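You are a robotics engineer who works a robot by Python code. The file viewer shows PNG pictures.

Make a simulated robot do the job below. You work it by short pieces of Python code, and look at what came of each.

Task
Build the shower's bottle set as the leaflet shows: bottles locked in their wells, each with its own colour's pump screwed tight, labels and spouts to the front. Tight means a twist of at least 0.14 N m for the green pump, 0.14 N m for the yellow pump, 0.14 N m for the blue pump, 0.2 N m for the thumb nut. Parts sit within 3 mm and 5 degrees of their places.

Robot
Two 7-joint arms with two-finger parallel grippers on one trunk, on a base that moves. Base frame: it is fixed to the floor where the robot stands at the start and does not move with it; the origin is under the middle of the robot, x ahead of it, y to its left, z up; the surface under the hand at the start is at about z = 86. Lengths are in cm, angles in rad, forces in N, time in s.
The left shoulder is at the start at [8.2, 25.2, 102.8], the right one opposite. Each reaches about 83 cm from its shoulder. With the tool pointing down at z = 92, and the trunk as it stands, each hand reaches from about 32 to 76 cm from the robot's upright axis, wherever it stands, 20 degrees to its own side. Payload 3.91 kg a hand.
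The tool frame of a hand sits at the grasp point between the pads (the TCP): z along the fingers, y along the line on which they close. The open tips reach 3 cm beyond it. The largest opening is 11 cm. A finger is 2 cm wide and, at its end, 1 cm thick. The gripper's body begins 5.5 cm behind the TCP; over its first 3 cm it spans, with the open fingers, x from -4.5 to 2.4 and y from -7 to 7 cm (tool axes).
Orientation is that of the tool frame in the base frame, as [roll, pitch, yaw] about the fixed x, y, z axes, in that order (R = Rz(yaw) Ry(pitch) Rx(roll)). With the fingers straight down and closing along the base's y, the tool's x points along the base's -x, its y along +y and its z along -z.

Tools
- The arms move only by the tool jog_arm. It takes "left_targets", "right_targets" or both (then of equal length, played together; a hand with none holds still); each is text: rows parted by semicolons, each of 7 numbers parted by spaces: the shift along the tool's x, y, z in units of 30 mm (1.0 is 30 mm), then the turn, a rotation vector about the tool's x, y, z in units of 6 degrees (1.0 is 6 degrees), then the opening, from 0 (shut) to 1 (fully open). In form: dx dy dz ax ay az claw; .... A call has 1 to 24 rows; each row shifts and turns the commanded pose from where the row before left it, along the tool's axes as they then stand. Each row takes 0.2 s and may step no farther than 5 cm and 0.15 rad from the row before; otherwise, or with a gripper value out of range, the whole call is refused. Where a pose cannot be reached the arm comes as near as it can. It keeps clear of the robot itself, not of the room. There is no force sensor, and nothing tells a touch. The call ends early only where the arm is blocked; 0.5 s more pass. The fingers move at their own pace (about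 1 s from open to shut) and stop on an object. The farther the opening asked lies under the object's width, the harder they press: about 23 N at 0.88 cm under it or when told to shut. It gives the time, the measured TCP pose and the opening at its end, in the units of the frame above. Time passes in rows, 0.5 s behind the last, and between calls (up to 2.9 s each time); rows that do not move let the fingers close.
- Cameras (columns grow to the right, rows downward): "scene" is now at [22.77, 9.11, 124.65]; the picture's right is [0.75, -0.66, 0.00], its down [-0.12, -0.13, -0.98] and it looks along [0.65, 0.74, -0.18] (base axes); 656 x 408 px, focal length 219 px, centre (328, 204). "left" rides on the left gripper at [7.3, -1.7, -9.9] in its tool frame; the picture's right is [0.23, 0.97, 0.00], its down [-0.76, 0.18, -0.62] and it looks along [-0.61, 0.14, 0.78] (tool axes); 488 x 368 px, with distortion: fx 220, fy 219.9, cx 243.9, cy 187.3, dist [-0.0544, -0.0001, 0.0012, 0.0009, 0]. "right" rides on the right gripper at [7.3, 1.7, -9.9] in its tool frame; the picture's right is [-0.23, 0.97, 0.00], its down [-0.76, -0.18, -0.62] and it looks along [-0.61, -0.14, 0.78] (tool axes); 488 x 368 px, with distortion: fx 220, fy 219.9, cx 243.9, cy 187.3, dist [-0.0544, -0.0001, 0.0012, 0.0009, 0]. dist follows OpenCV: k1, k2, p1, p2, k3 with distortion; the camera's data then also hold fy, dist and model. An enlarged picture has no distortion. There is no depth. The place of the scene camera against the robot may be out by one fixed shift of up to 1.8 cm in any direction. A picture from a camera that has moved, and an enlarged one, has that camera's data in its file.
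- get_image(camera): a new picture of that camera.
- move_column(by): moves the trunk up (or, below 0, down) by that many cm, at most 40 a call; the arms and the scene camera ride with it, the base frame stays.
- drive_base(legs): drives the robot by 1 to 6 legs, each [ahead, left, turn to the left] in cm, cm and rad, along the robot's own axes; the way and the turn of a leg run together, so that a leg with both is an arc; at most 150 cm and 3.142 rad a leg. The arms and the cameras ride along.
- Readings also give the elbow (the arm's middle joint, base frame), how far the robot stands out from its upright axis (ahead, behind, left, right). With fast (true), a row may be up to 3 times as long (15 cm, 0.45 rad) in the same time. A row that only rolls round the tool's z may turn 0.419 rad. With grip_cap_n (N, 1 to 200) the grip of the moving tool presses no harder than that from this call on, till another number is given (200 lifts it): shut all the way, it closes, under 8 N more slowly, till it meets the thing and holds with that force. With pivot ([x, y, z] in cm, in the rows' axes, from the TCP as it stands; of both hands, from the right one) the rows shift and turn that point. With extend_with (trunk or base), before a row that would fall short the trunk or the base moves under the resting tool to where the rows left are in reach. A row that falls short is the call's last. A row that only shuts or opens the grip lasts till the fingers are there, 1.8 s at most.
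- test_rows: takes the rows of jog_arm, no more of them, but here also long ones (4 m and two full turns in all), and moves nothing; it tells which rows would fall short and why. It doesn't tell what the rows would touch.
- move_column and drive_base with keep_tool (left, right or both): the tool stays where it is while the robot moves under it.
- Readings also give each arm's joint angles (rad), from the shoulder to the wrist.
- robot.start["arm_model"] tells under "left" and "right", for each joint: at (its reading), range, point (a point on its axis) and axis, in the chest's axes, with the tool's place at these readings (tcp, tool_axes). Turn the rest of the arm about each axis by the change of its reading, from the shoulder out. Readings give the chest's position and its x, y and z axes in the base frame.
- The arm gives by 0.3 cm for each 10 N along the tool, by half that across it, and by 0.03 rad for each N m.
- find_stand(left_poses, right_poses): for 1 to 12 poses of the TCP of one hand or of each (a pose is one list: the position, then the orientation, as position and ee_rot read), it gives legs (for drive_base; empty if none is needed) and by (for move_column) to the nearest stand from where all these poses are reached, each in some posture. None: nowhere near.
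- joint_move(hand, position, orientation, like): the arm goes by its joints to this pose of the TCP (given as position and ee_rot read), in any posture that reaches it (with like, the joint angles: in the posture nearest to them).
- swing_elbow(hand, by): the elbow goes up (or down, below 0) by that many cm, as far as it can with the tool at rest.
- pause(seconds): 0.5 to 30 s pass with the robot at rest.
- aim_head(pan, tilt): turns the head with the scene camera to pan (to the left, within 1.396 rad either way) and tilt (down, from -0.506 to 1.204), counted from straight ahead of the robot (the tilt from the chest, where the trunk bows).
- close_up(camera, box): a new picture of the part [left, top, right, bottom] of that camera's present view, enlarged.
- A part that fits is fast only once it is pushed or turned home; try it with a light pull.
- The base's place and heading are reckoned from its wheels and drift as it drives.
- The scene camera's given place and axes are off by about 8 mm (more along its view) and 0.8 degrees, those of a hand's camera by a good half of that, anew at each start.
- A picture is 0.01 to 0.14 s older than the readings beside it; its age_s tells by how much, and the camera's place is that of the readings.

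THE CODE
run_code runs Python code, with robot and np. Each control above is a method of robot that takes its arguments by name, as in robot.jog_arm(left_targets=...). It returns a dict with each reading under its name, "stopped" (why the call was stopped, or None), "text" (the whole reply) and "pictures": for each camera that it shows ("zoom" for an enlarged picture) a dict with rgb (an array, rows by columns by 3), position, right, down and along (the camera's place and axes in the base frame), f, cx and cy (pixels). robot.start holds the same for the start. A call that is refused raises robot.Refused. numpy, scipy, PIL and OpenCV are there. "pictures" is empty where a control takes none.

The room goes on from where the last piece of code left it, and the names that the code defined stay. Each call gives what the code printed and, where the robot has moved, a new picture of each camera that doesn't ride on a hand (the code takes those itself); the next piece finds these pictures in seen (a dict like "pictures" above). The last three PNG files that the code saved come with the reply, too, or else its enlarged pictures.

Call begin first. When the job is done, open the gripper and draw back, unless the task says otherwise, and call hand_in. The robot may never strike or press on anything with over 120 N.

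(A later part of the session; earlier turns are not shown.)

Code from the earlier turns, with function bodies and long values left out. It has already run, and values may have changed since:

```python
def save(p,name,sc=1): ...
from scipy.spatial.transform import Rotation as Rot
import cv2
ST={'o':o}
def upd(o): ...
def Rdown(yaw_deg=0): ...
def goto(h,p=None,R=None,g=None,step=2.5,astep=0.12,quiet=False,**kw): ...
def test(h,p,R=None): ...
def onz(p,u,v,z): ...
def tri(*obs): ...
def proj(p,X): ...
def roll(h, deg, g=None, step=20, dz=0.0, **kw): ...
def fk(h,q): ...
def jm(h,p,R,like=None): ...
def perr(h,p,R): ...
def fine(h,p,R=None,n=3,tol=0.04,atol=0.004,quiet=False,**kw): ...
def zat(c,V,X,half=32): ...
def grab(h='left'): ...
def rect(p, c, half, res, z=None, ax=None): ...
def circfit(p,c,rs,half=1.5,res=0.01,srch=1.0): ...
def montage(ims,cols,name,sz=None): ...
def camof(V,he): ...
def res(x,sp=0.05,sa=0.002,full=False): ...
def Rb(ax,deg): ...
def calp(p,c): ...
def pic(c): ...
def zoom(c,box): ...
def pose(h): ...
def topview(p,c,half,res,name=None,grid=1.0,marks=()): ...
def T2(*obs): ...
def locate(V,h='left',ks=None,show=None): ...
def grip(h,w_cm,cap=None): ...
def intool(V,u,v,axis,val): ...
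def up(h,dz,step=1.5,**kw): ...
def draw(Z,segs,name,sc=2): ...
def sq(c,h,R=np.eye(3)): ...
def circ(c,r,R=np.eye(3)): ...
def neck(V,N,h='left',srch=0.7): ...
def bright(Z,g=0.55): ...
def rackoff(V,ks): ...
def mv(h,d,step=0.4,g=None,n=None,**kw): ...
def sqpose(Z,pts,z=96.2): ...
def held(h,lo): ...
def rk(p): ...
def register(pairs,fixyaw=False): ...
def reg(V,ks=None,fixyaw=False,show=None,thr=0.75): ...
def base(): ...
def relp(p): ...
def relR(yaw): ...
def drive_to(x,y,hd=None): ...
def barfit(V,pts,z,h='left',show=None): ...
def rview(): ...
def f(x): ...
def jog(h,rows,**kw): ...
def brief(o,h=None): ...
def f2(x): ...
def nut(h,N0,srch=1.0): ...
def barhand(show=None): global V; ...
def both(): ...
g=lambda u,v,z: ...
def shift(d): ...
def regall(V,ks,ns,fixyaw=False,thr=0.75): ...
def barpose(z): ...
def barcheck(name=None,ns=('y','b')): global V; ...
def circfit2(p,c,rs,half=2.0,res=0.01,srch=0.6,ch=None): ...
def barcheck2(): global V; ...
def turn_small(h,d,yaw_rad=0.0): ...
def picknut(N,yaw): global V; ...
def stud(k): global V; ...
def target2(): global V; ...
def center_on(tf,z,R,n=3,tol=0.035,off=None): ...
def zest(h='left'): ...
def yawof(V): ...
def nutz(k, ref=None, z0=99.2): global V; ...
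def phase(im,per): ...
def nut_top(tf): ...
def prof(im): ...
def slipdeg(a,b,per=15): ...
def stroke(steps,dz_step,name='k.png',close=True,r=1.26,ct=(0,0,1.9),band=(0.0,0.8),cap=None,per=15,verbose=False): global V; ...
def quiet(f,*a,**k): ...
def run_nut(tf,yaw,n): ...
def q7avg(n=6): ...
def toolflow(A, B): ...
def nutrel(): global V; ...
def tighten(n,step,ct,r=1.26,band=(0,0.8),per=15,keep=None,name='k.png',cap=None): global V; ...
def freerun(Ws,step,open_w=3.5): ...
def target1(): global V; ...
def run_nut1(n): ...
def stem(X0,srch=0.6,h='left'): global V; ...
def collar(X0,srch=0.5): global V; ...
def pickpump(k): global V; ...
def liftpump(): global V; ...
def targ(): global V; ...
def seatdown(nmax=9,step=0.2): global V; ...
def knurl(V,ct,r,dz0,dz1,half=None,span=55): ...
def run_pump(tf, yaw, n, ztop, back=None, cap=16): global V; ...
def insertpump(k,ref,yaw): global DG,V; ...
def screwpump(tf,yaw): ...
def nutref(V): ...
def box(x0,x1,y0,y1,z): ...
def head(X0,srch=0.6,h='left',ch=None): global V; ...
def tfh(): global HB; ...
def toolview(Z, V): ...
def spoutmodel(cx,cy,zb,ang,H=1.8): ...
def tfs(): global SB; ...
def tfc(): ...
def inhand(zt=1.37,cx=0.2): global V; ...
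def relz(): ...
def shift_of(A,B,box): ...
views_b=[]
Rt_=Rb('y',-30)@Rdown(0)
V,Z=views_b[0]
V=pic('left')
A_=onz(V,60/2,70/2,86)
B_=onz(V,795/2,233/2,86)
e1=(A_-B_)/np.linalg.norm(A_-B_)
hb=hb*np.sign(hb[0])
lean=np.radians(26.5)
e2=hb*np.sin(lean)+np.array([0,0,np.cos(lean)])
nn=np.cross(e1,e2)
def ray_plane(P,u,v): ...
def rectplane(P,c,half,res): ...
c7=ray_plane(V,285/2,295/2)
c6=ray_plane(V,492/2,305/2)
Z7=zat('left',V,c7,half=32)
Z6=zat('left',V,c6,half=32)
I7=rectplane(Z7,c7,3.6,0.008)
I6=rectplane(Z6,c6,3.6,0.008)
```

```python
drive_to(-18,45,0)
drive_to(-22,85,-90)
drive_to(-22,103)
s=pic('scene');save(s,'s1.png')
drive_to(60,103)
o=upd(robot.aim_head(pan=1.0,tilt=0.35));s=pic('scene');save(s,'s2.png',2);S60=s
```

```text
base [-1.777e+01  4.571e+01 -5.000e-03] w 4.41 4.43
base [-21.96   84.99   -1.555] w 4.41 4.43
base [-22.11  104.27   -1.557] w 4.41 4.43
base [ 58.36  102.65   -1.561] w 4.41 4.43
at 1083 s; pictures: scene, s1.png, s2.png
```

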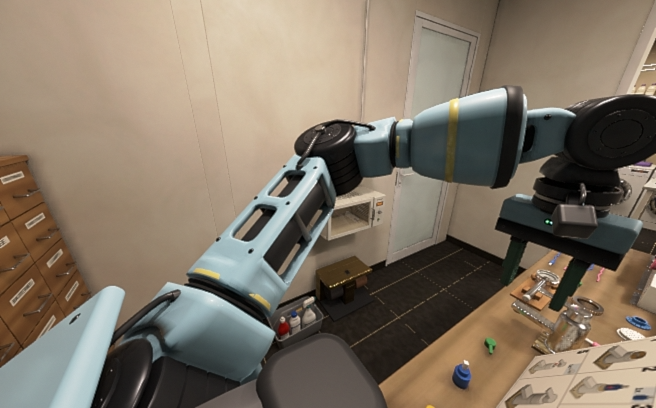

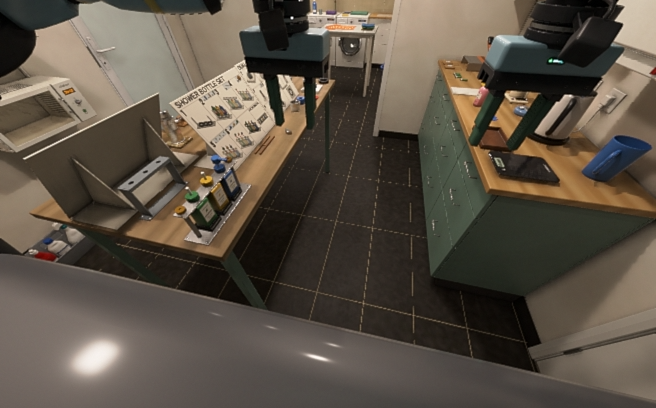

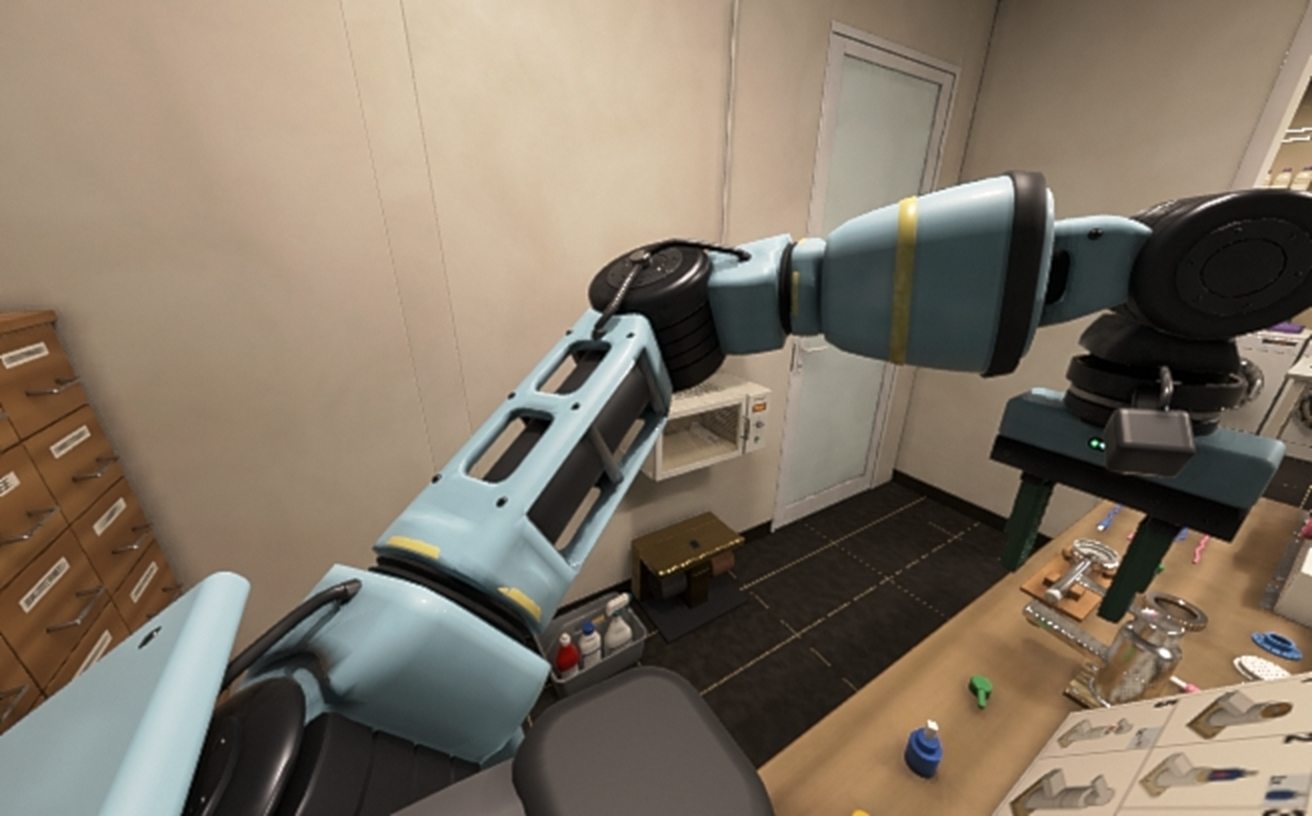

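```python
o=upd(robot.aim_head(pan=0.0,tilt=0.8))
drive_to(122,99,-90)
s=pic('scene');save(s,'s1.png')
drive_to(122,78,180)
s=pic('scene');save(s,'s2.png',2)
```

```text
base [121.61  99.79  -1.57] w 4.41 4.43
base [122.06   77.94    3.082] w 4.41 4.43
at 1098 s; pictures: scene, s1.png, s2.png
```

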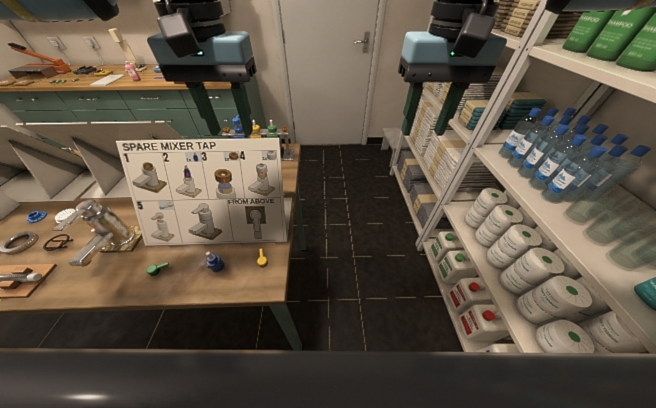

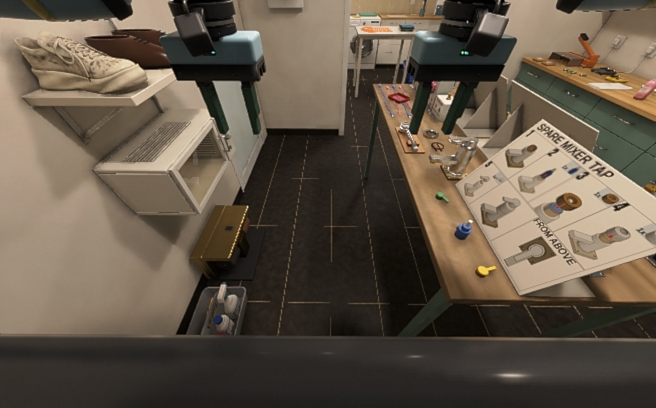

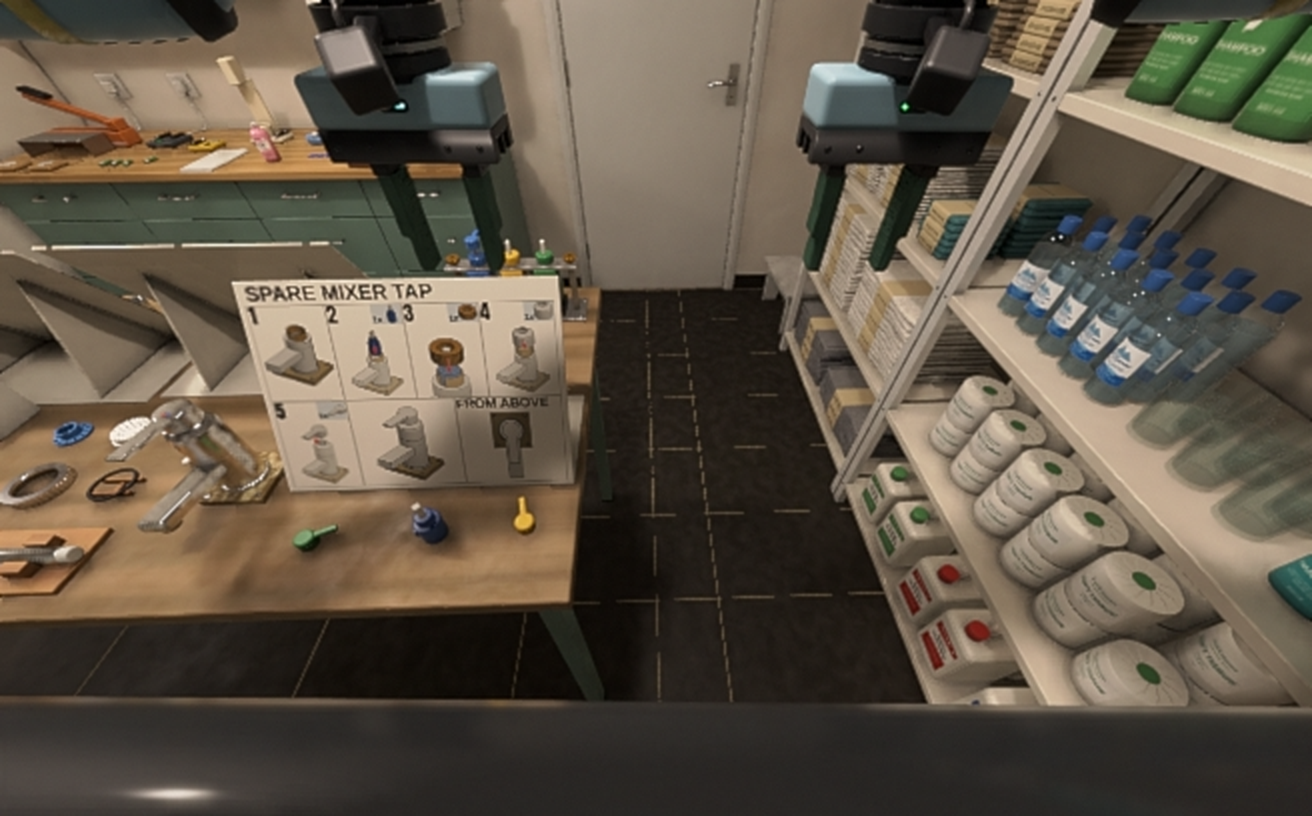

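```python
s=pic('scene')
print('green',onz(s,305/2,540/2,87.5),'yellow',onz(s,524/2,520/2,87.5),'edge',onz(s,570/2,601/2,86),onz(s,100/2,617/2,86))
drive_to(122,78,180)
drive_to(121,49,180)
s=pic('scene');save(s,'s2.png',2)
L_=pic('left');save(L_,'l.png',2);R_=pic('right');save(R_,'r.png',2)
```

```text
green [79.16866794 33.00192187 87.5       ] yellow [77.93299261 62.08905732 87.5       ] edge [88.89962497 69.09761583 86.        ] [87.28378883 11.74796299 86.        ]
base [122.12  78.04   3.14] w 4.41 4.43
base [120.44   48.22    3.133] w 4.41 4.43
at 1103 s; pictures: scene, s2.png, l.png, r.png
```

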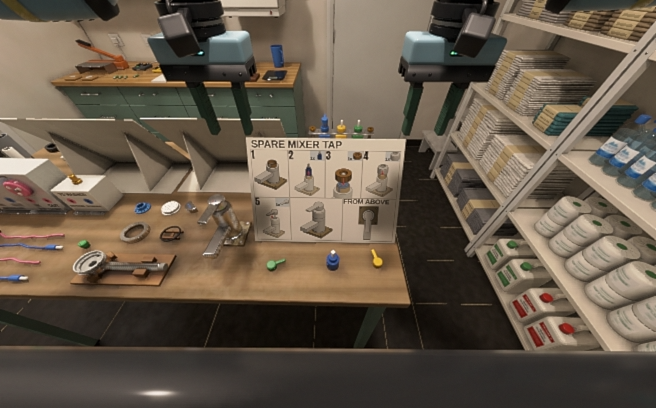

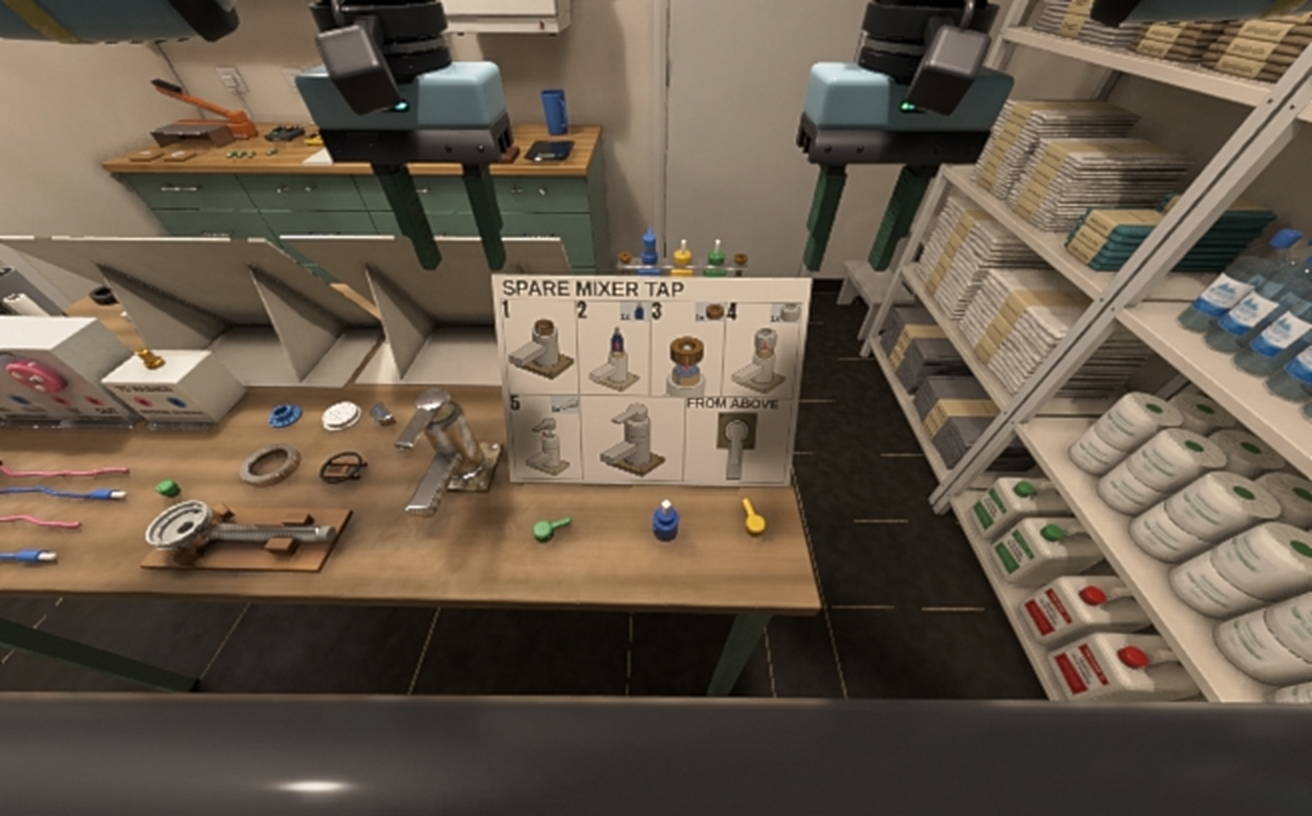

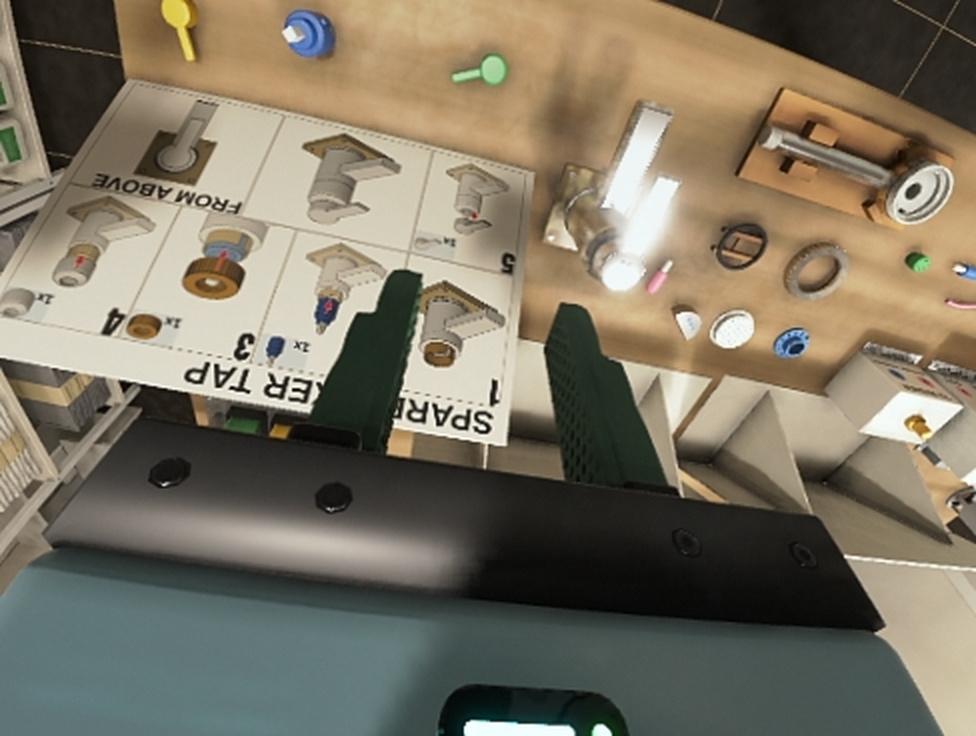

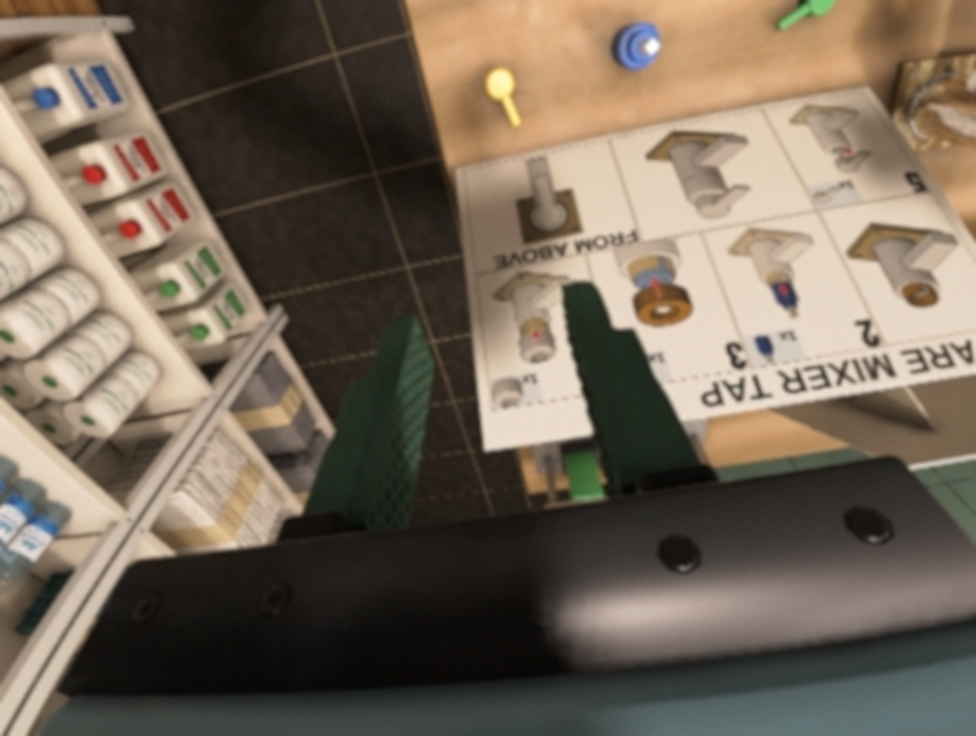

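```python
HG=onz(L_,493/2,70/2,87.8);NG=onz(L_,454/2,78/2,87.5);HY=onz(R_,499/2,83/2,87.8);NY=onz(R_,517/2,124/2,87.5)
ang=lambda a,b:np.degrees(np.arctan2(b[1]-a[1],b[0]-a[0]))
print('G',HG,ang(HG,NG),'Y',HY,ang(HY,NY),onz(L_,178/2,13/2,87.8))
def T2b(*a):
    return T2(*a)
try:
    print('tap top',tri([(L_,622/2,272/2),(s,433/2,402/2)]))
    print('tap lever',tri([(L_,668/2,181/2),(s,404/2,442/2)]))
    print('tap spout',tri([(L_,654/2,107/2),(s,420/2,508/2)]))
    print('cart',tri([(L_,292/2,37/2),(R_,652/2,46/2)]))
    print('leaflet foot',onz(L_,533/2,171/2,86),onz(L_,128/2,80/2,86),'top',tri([(L_,507/2,445/2),(s,492/2,274/2)]))
except Exception as e: print(e)
```

```text
G [81.30375129 33.57067157 87.8       ] 112.81053874264833 Y [80.49872849 62.77807358 87.8       ] -165.8656950794273 [80.32502961 62.42306699 87.8       ]
not enough values to unpack (expected 3, got 2)
at 1103 s; pictures: none, as the robot has not moved
```

```python
print('tap top',T2((L_,622,272),(s,433,402)))
print('tap lever',T2((L_,668,181),(s,404,442)))
print('tap spout',T2((L_,654,107),(s,420,508)))
print('cart',T2((L_,292,37),(R_,652,46)))
print('leaflet foot',onz(L_,533/2,171/2,86),onz(L_,128/2,80/2,86),'top',T2((L_,507,445),(s,492,274)))
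# tool +x direction = yaw+180. green nose 112.8 -> yaw -67.2 (nose on camera side) or 112.8 (nose away from camera)
for yw in (292.8,112.8):
    print('left',yw);test('left',[HG[0],HG[1],89.2],Rdown(yw))
for yw in (194.1,14.1):
    print('right',yw);test('right',[HY[0],HY[1],89.2],Rdown(yw))
print(ST['o']['left_joint angles'],ST['o']['right_joint angles'])
```

```text
tap top (array([ 71.15,  20.99, 104.36]), [0.17, 0.17])
tap lever (array([ 78.74,  21.14, 105.84]), [0.08, 0.08])
tap spout (array([82.32, 21.32, 98.34]), [0.06, 0.06])
cart (array([80.67, 50.21, 92.97]), [0.09, 0.09])
leaflet foot [72.99252821 27.15793804 86.        ] [73.53316366 69.49913637 86.        ] top (array([ 61.67,  28.72, 116.06]), [0.44, 0.44])
left 292.8
every row is in reach
left 112.8
every row is in reach
right 194.1
every row is in reach
right 14.1
right hand would fall short: row 14, 15, 16, 17, 18, 19, 20 (row 14: joint 3, 7 at its end (1 is at the shoulder); short by 0.8 cm and 0.052 rad; another posture of the arm reaches the last pose; with extend_with the robot looks for a place from which the rows are in reach)
[2.253, 0.555, -1.742, 1.604, 2.037, -1.686, 1.038] [2.346, 0.552, -1.881, 1.602, 2.112, -1.611, 0.976]
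at 1103 s; pictures: scene
```

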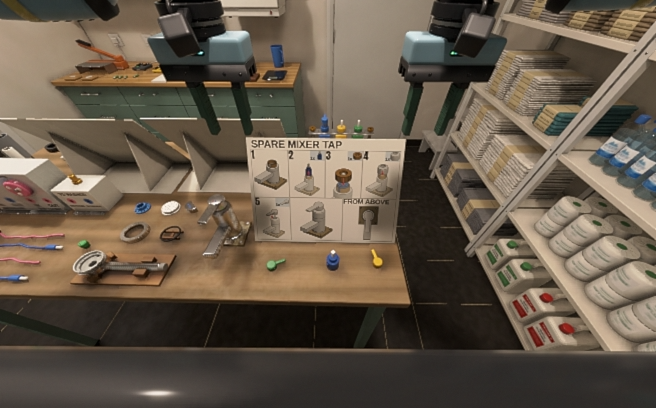

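```python
drive_to(121,24,180)
YGr=292.8
goto('right',[83,36,120],Rdown(180),step=2.5)
o=roll('right',-(YGr-180));brief(o,'right')
goto('right',[HG[0],HG[1]+1.0,106],Rdown(YGr),step=1.5)
R_=pic('right');save(R_,'r.png',2)
```

```text
base [120.89   23.87    3.134] w 4.41 4.43
right [83.08, 35.74, 119.89] [-3.141, 0.001, 0.004] w 4.43 q [2.32, 0.545, -1.904, 1.913, 2.063, -1.421, 1.232]
right [83.09, 35.86, 119.92] [-3.141, 0.004, 1.971] w 4.43 q [2.112, 0.588, -1.66, 1.911, 1.941, -1.587, -0.663]
right [81.14, 34.78, 105.9] [-3.14, -0.006, 1.969] w 4.43 q [1.871, 0.536, -1.806, 1.906, 1.66, -1.388, -0.627]
at 1111 s; pictures: scene, r.png
```

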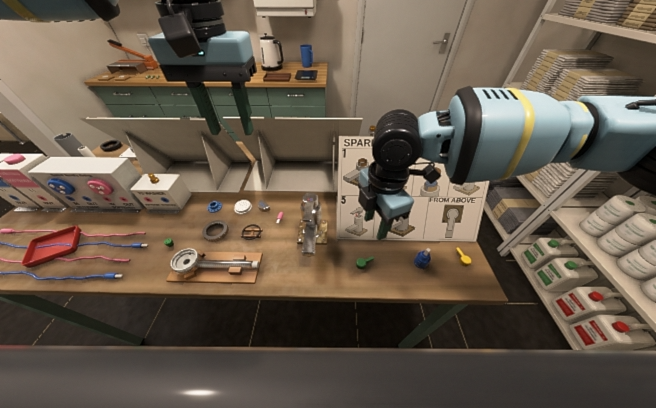

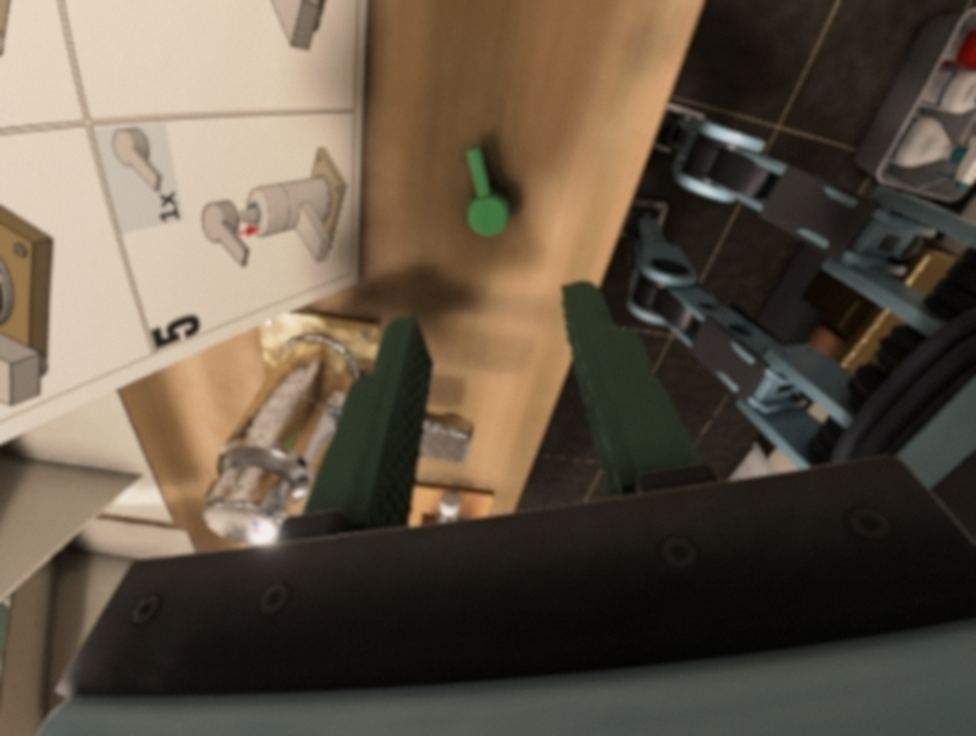

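```python
def head2(X0,h,srch=0.6,ch=None,rs=np.arange(1.0,1.11,0.01)):
    global V
    V=pic(h);Z=zat(h,V,X0,half=40);X,r,sc,im=circfit2(Z,X0,rs,half=2.0,srch=srch,ch=ch)
    print('head',X.round(2),round(r,2),round(sc,2),'in tool',(V['R'].T@(X-V['tcp'])).round(2),'tcp',V['tcp'].round(2));return X,Z
def center_h(h,tf,z,R,n=3,tol=0.05,off=(0,0,3)):
    for i in range(n+1):
        T_=tf();P_=V['tcp']+V['R']@np.array(off);e=T_-P_;print('  err',e[:2].round(3),'tcp z',V['tcp'][2].round(2),'tilt',Rot.from_matrix(V['R']@R.T).as_rotvec().round(4))
        if i==n or (np.linalg.norm(e[:2])<tol and abs(V['tcp'][2]-z)<0.25): return e
        goto(h,[V['tcp'][0]+e[0],V['tcp'][1]+e[1],z],R,step=0.8,quiet=True)
HG=onz(R_,488/2,216/2,87.8);print(HG)
goto('right',[HG[0],HG[1],96],Rdown(YGr),step=1.2)
HG,Z=head2(HG,'right')
Z=zat('right',V,HG+[-0.5,1.2,0],half=45)
topview(Z,HG+[-0.5,1.2,-0.1],3.2,0.008,'a.png',grid=0.5)
a_=np.radians(112.8)
draw(Z,spoutmodel(HG[0],HG[1],86.0,112.8),'b.png')
```

```text
[81.27725412 33.23084851 87.8       ]
right [81.37, 33.14, 95.93] [-3.137, 0.0, 1.971] w 4.43 q [1.71, 0.456, -1.916, 1.836, 1.484, -1.237, -0.585]
head [81.43 33.4  87.8 ] 1.07 0.5 in tool [0.29 0.09 8.15] tcp [81.48 33.11 95.95]
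at 1114 s; pictures: scene, a.png, b.png
```

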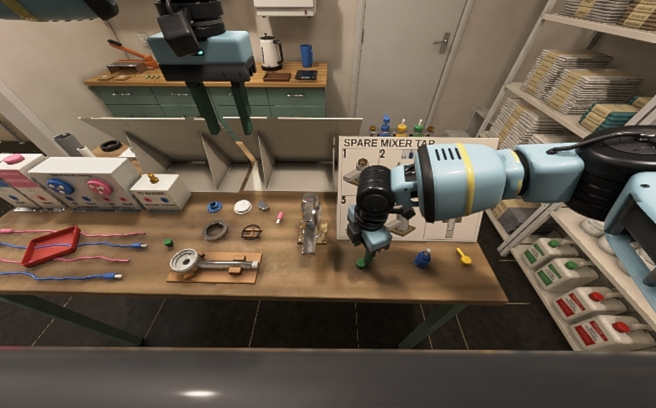

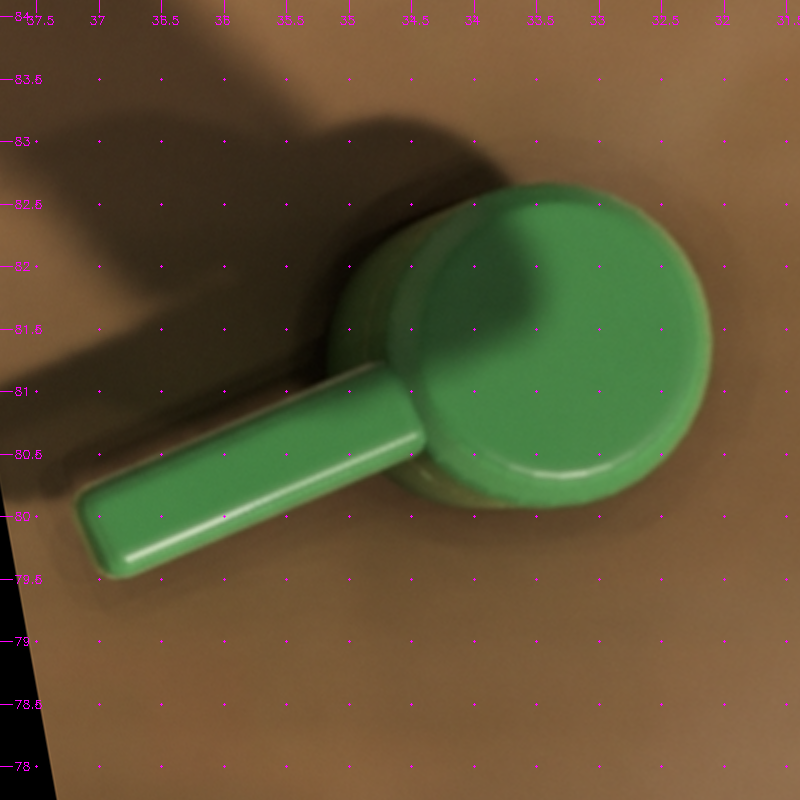

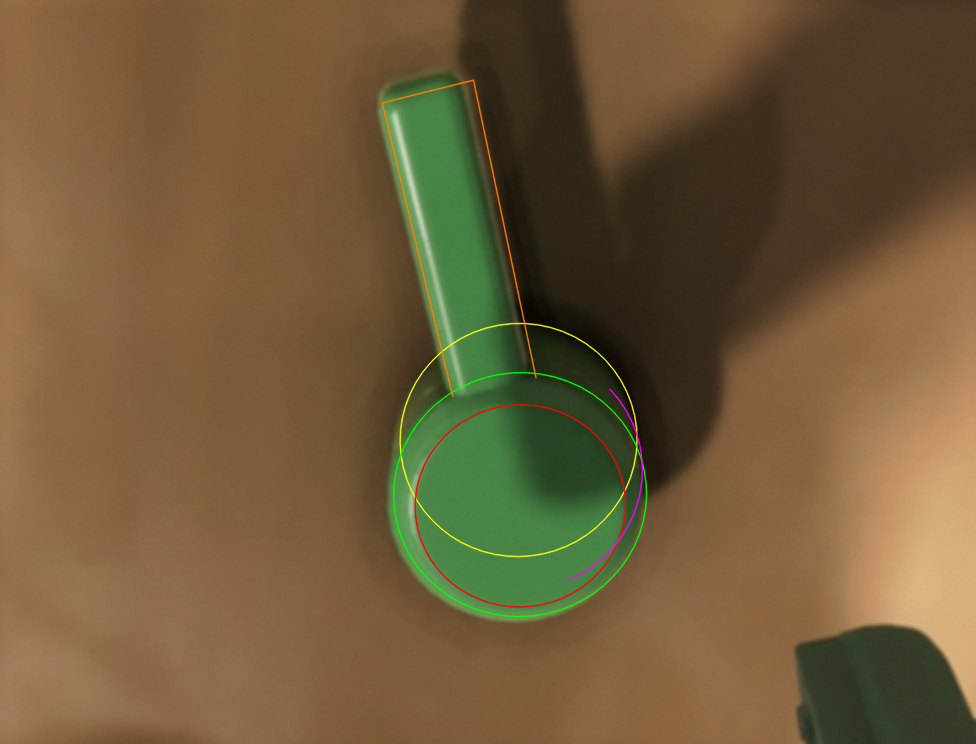

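```python
HG=np.array([HG[0]-0.04,HG[1]-0.03,87.55])
def tfg():
    global HG
    HG,Z=head2(HG,'right',srch=0.45,ch=0,rs=np.arange(1.27,1.34,0.01));return HG
center_h('right',tfg,91.5,Rdown(YGr),n=2)
print(zest('right'))
Z=zat('right',V,HG,half=50);draw(Z,spoutmodel(HG[0],HG[1],86.0,113),'b.png');save(V,'r.png',2)
```

```text
head [81.4  33.34 87.55] 1.27 0.61 in tool [0.25 0.04 8.4 ] tcp [81.48 33.11 95.95]
  err [-0.078  0.236] tcp z 95.95 tilt [-0.0017  0.0031  0.0045]
head [81.35 33.27 87.55] 1.3 0.75 in tool [-0.06 -0.1   4.22] tcp [81.4  33.36 91.77]
  err [-0.065 -0.093] tcp z 91.77 tilt [-0.0013 -0.0054  0.0022]
head [81.26 33.3  87.55] 1.29 0.73 in tool [-0.06 -0.01  3.8 ] tcp [81.25 33.37 91.35]
  err [ 0.009 -0.065] tcp z 91.35 tilt [-0.0022  0.0014 -0.006 ]
[91.31 91.35 91.4 ]
at 1116 s; pictures: scene, b.png, r.png
```

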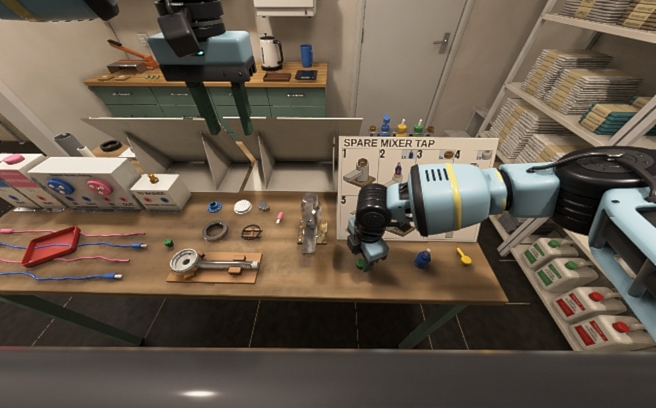

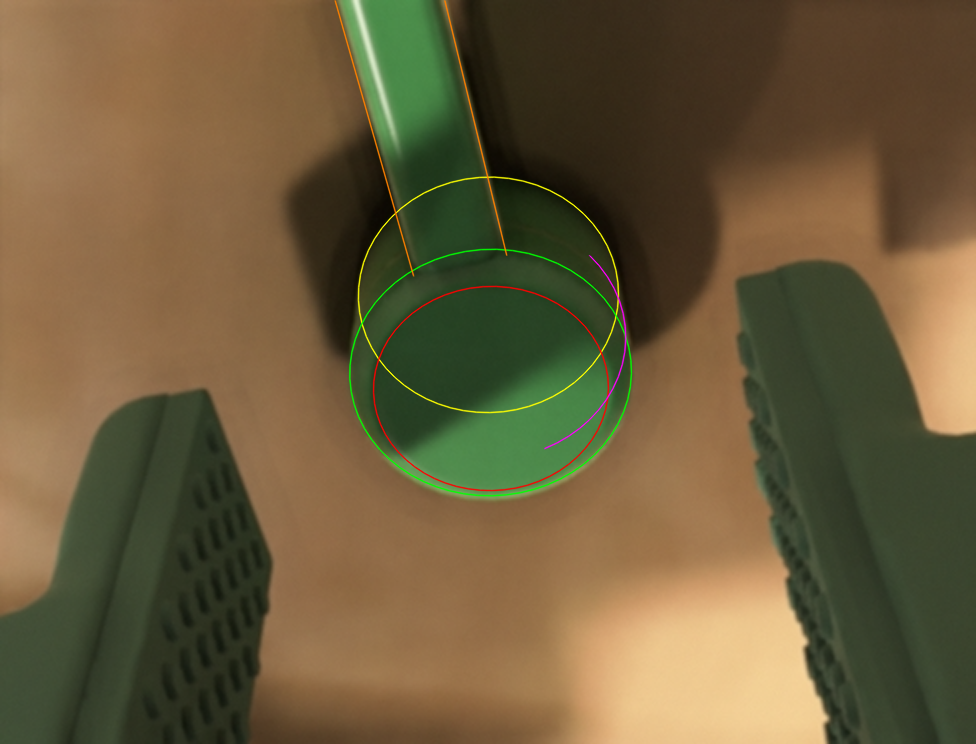

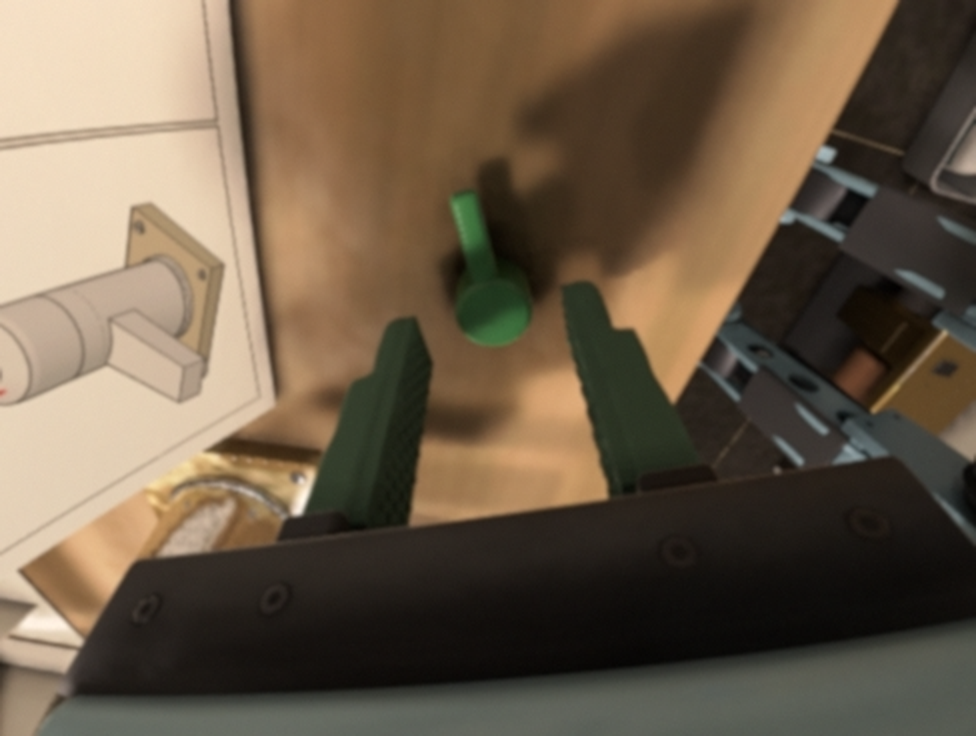

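```python
mv('right',[0,-0.03,-2.2],step=0.5);print(zest('right'))
tfg()
grip('right',3.3)
grip('right',0,cap=8)
grip('right',0,cap=200)
tfg();zG=zest('right');print(zG)
BOXR=(180,100,310,198)
Zg0=zoom('right',BOXR);Tg0=toolview(Zg0,V);cg=V['R'].T@(HG-V['tcp']);print(cg)
up('right',3,step=0.5);held('right',2.2)
V=pic('right');Zg1=zoom('right',BOXR);Tg1=toolview(Zg1,V)
ZBG=zG.mean()-86.0
draw(Tg0,spoutmodel(cg[0],-cg[1],-ZBG,0),'a.png');draw(Tg1,spoutmodel(cg[0],-cg[1],-ZBG,0),'b.png');print(ST['o']['right_grip_width'])
```

```text
[89.02 89.14 89.04]
head [81.36 33.23 87.55] 1.31 0.72 in tool [-0.09 -0.08  1.59] tcp [81.41 33.34 89.14]
width 3.33 None
width 2.56 None
width 2.48 None
head [81.38 33.19 87.55] 1.27 0.6 in tool [-0.15 -0.07  1.59] tcp [81.39 33.36 89.14]
[89.02 89.14 89.03]
[-0.14810129 -0.06627323  1.58925764]
2.48
at 1121 s; pictures: scene, a.png, b.png
```

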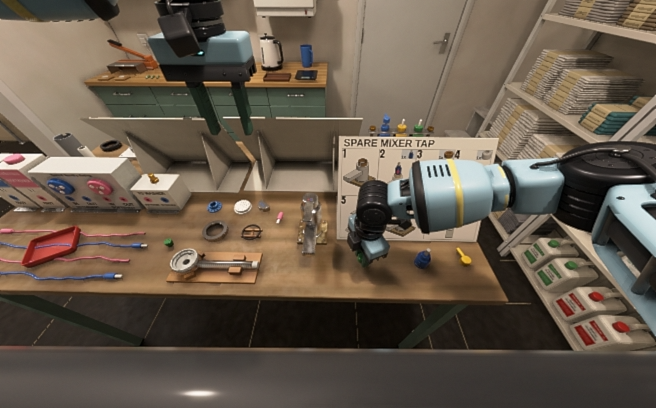

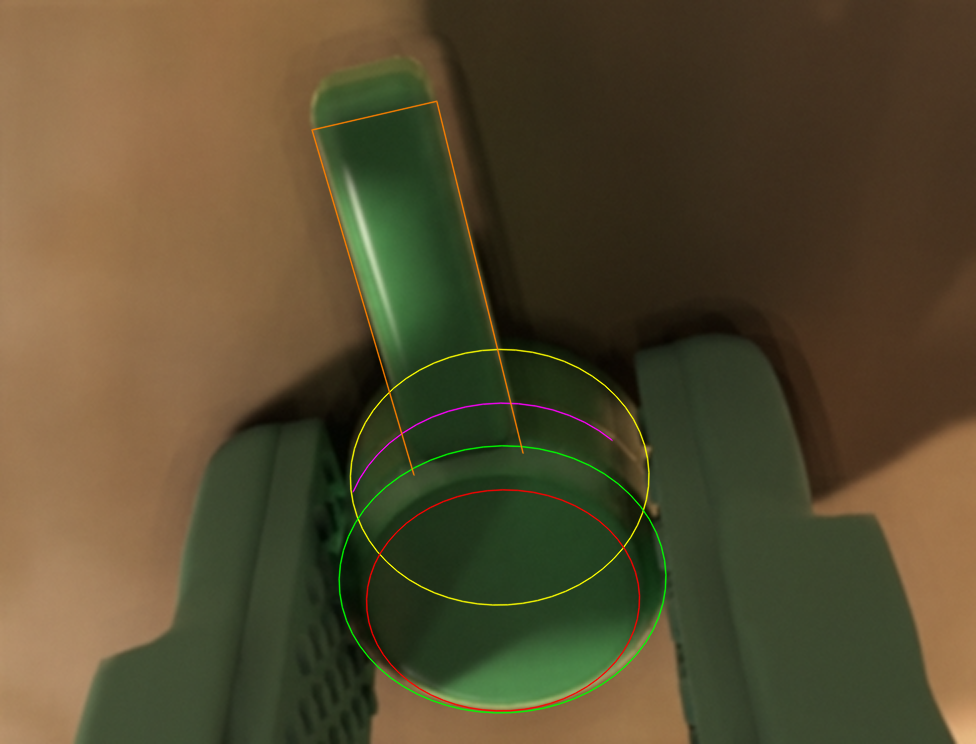

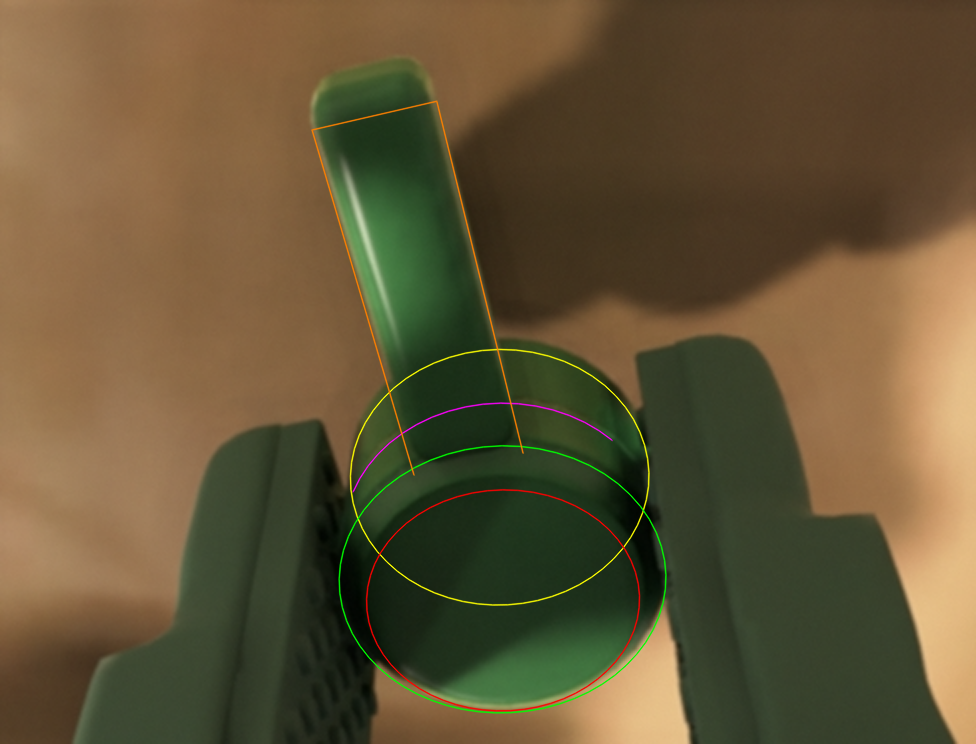

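```python
up('right',12,step=1.5);held('right',2.2)
goto('right',[82,38,122],Rdown(YGr),step=2);held('right',2.2)
o=roll('right',YGr-180,step=10);held('right',2.2)
goto('right',relp([44,-16,127]),relR(0),step=2);held('right',2.2)
drive_to(121,70,180);held('right',2.2)
V=pic('right');Zg2=zoom('right',BOXR);draw(toolview(Zg2,V),spoutmodel(-0.06,0.06,-ZBG,0),'b.png')
YY=194.1
goto('left',[82,62.6,112],Rdown(YY),step=2.5)
L_=pic('left');save(L_,'l.png',2)
```

```text
right [81.78, 38.09, 122.13] [3.139, 0.002, 1.971] w 2.48 q [2.128, 0.623, -1.642, 1.854, 1.958, -1.646, -0.745]
right [76.91, 40.09, 126.88] [-3.141, -0.002, -0.007] w 2.48 q [2.344, 0.55, -1.878, 1.599, 2.112, -1.614, 0.977]
base [120.77   70.7     3.136] w 4.41 2.48
left [82.13, 62.57, 111.7] [-3.14, 0.004, 0.245] w 4.41 q [2.084, 0.456, -1.864, 1.904, 1.857, -1.354, 1.616]
at 1136 s; pictures: scene, b.png, l.png
```

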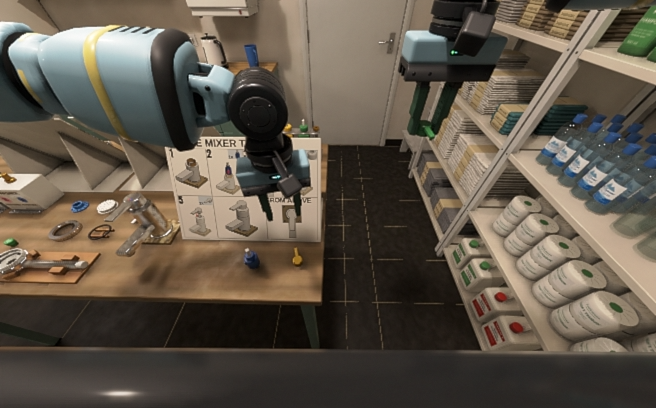

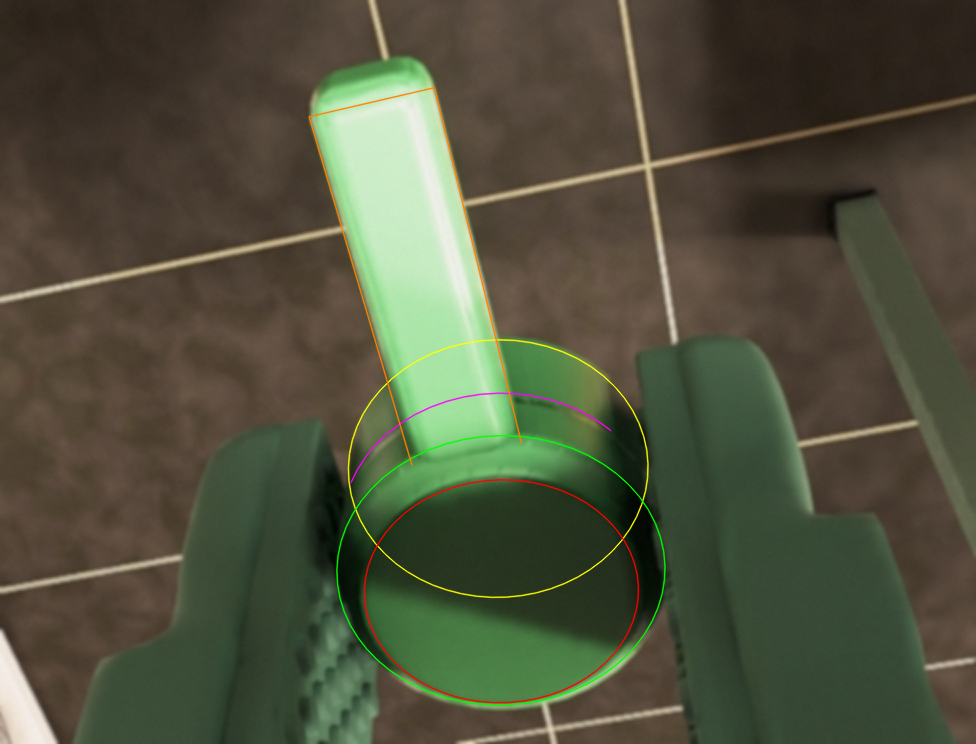

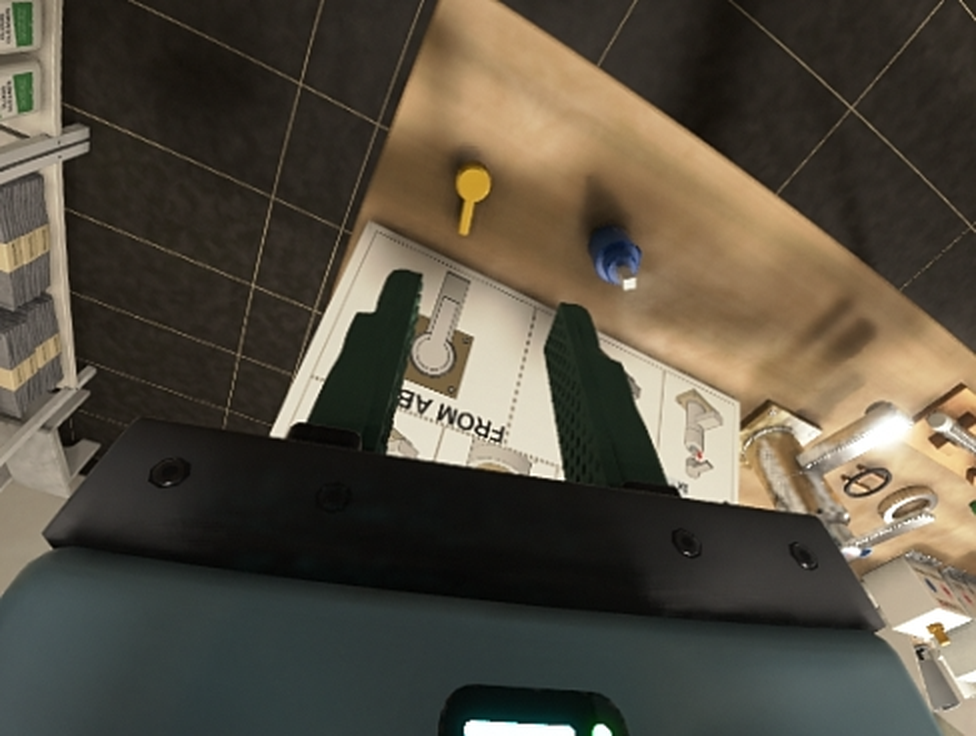

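```python
HY=onz(L_,473/2,183/2,87.8);print(HY,ang(HY,onz(L_,463/2,234/2,87.6)))
goto('left',[HY[0],HY[1],96],Rdown(YY),step=1.2)
HY,Z=head2(HY,'left')
Z=zat('left',V,HY+[-1.2,-0.3,0],half=45)
topview(Z,HY+[-1.2,-0.3,-0.1],3.2,0.008,'a.png',grid=0.5)
draw(Z,spoutmodel(HY[0],HY[1],86.0,YY),'b.png')
```

```text
[80.4137511  62.93296958 87.8       ] -165.52744755420517
left [80.1, 62.99, 96.12] [-3.138, 0.004, 0.243] w 4.41 q [1.829, 0.367, -2.051, 1.78, 1.599, -1.121, 1.628]
head [80.21 62.93 87.8 ] 1.08 0.68 in tool [ 0.17 -0.02  8.3 ] tcp [80.06 62.87 96.1 ]
at 1139 s; pictures: scene, a.png, b.png
```

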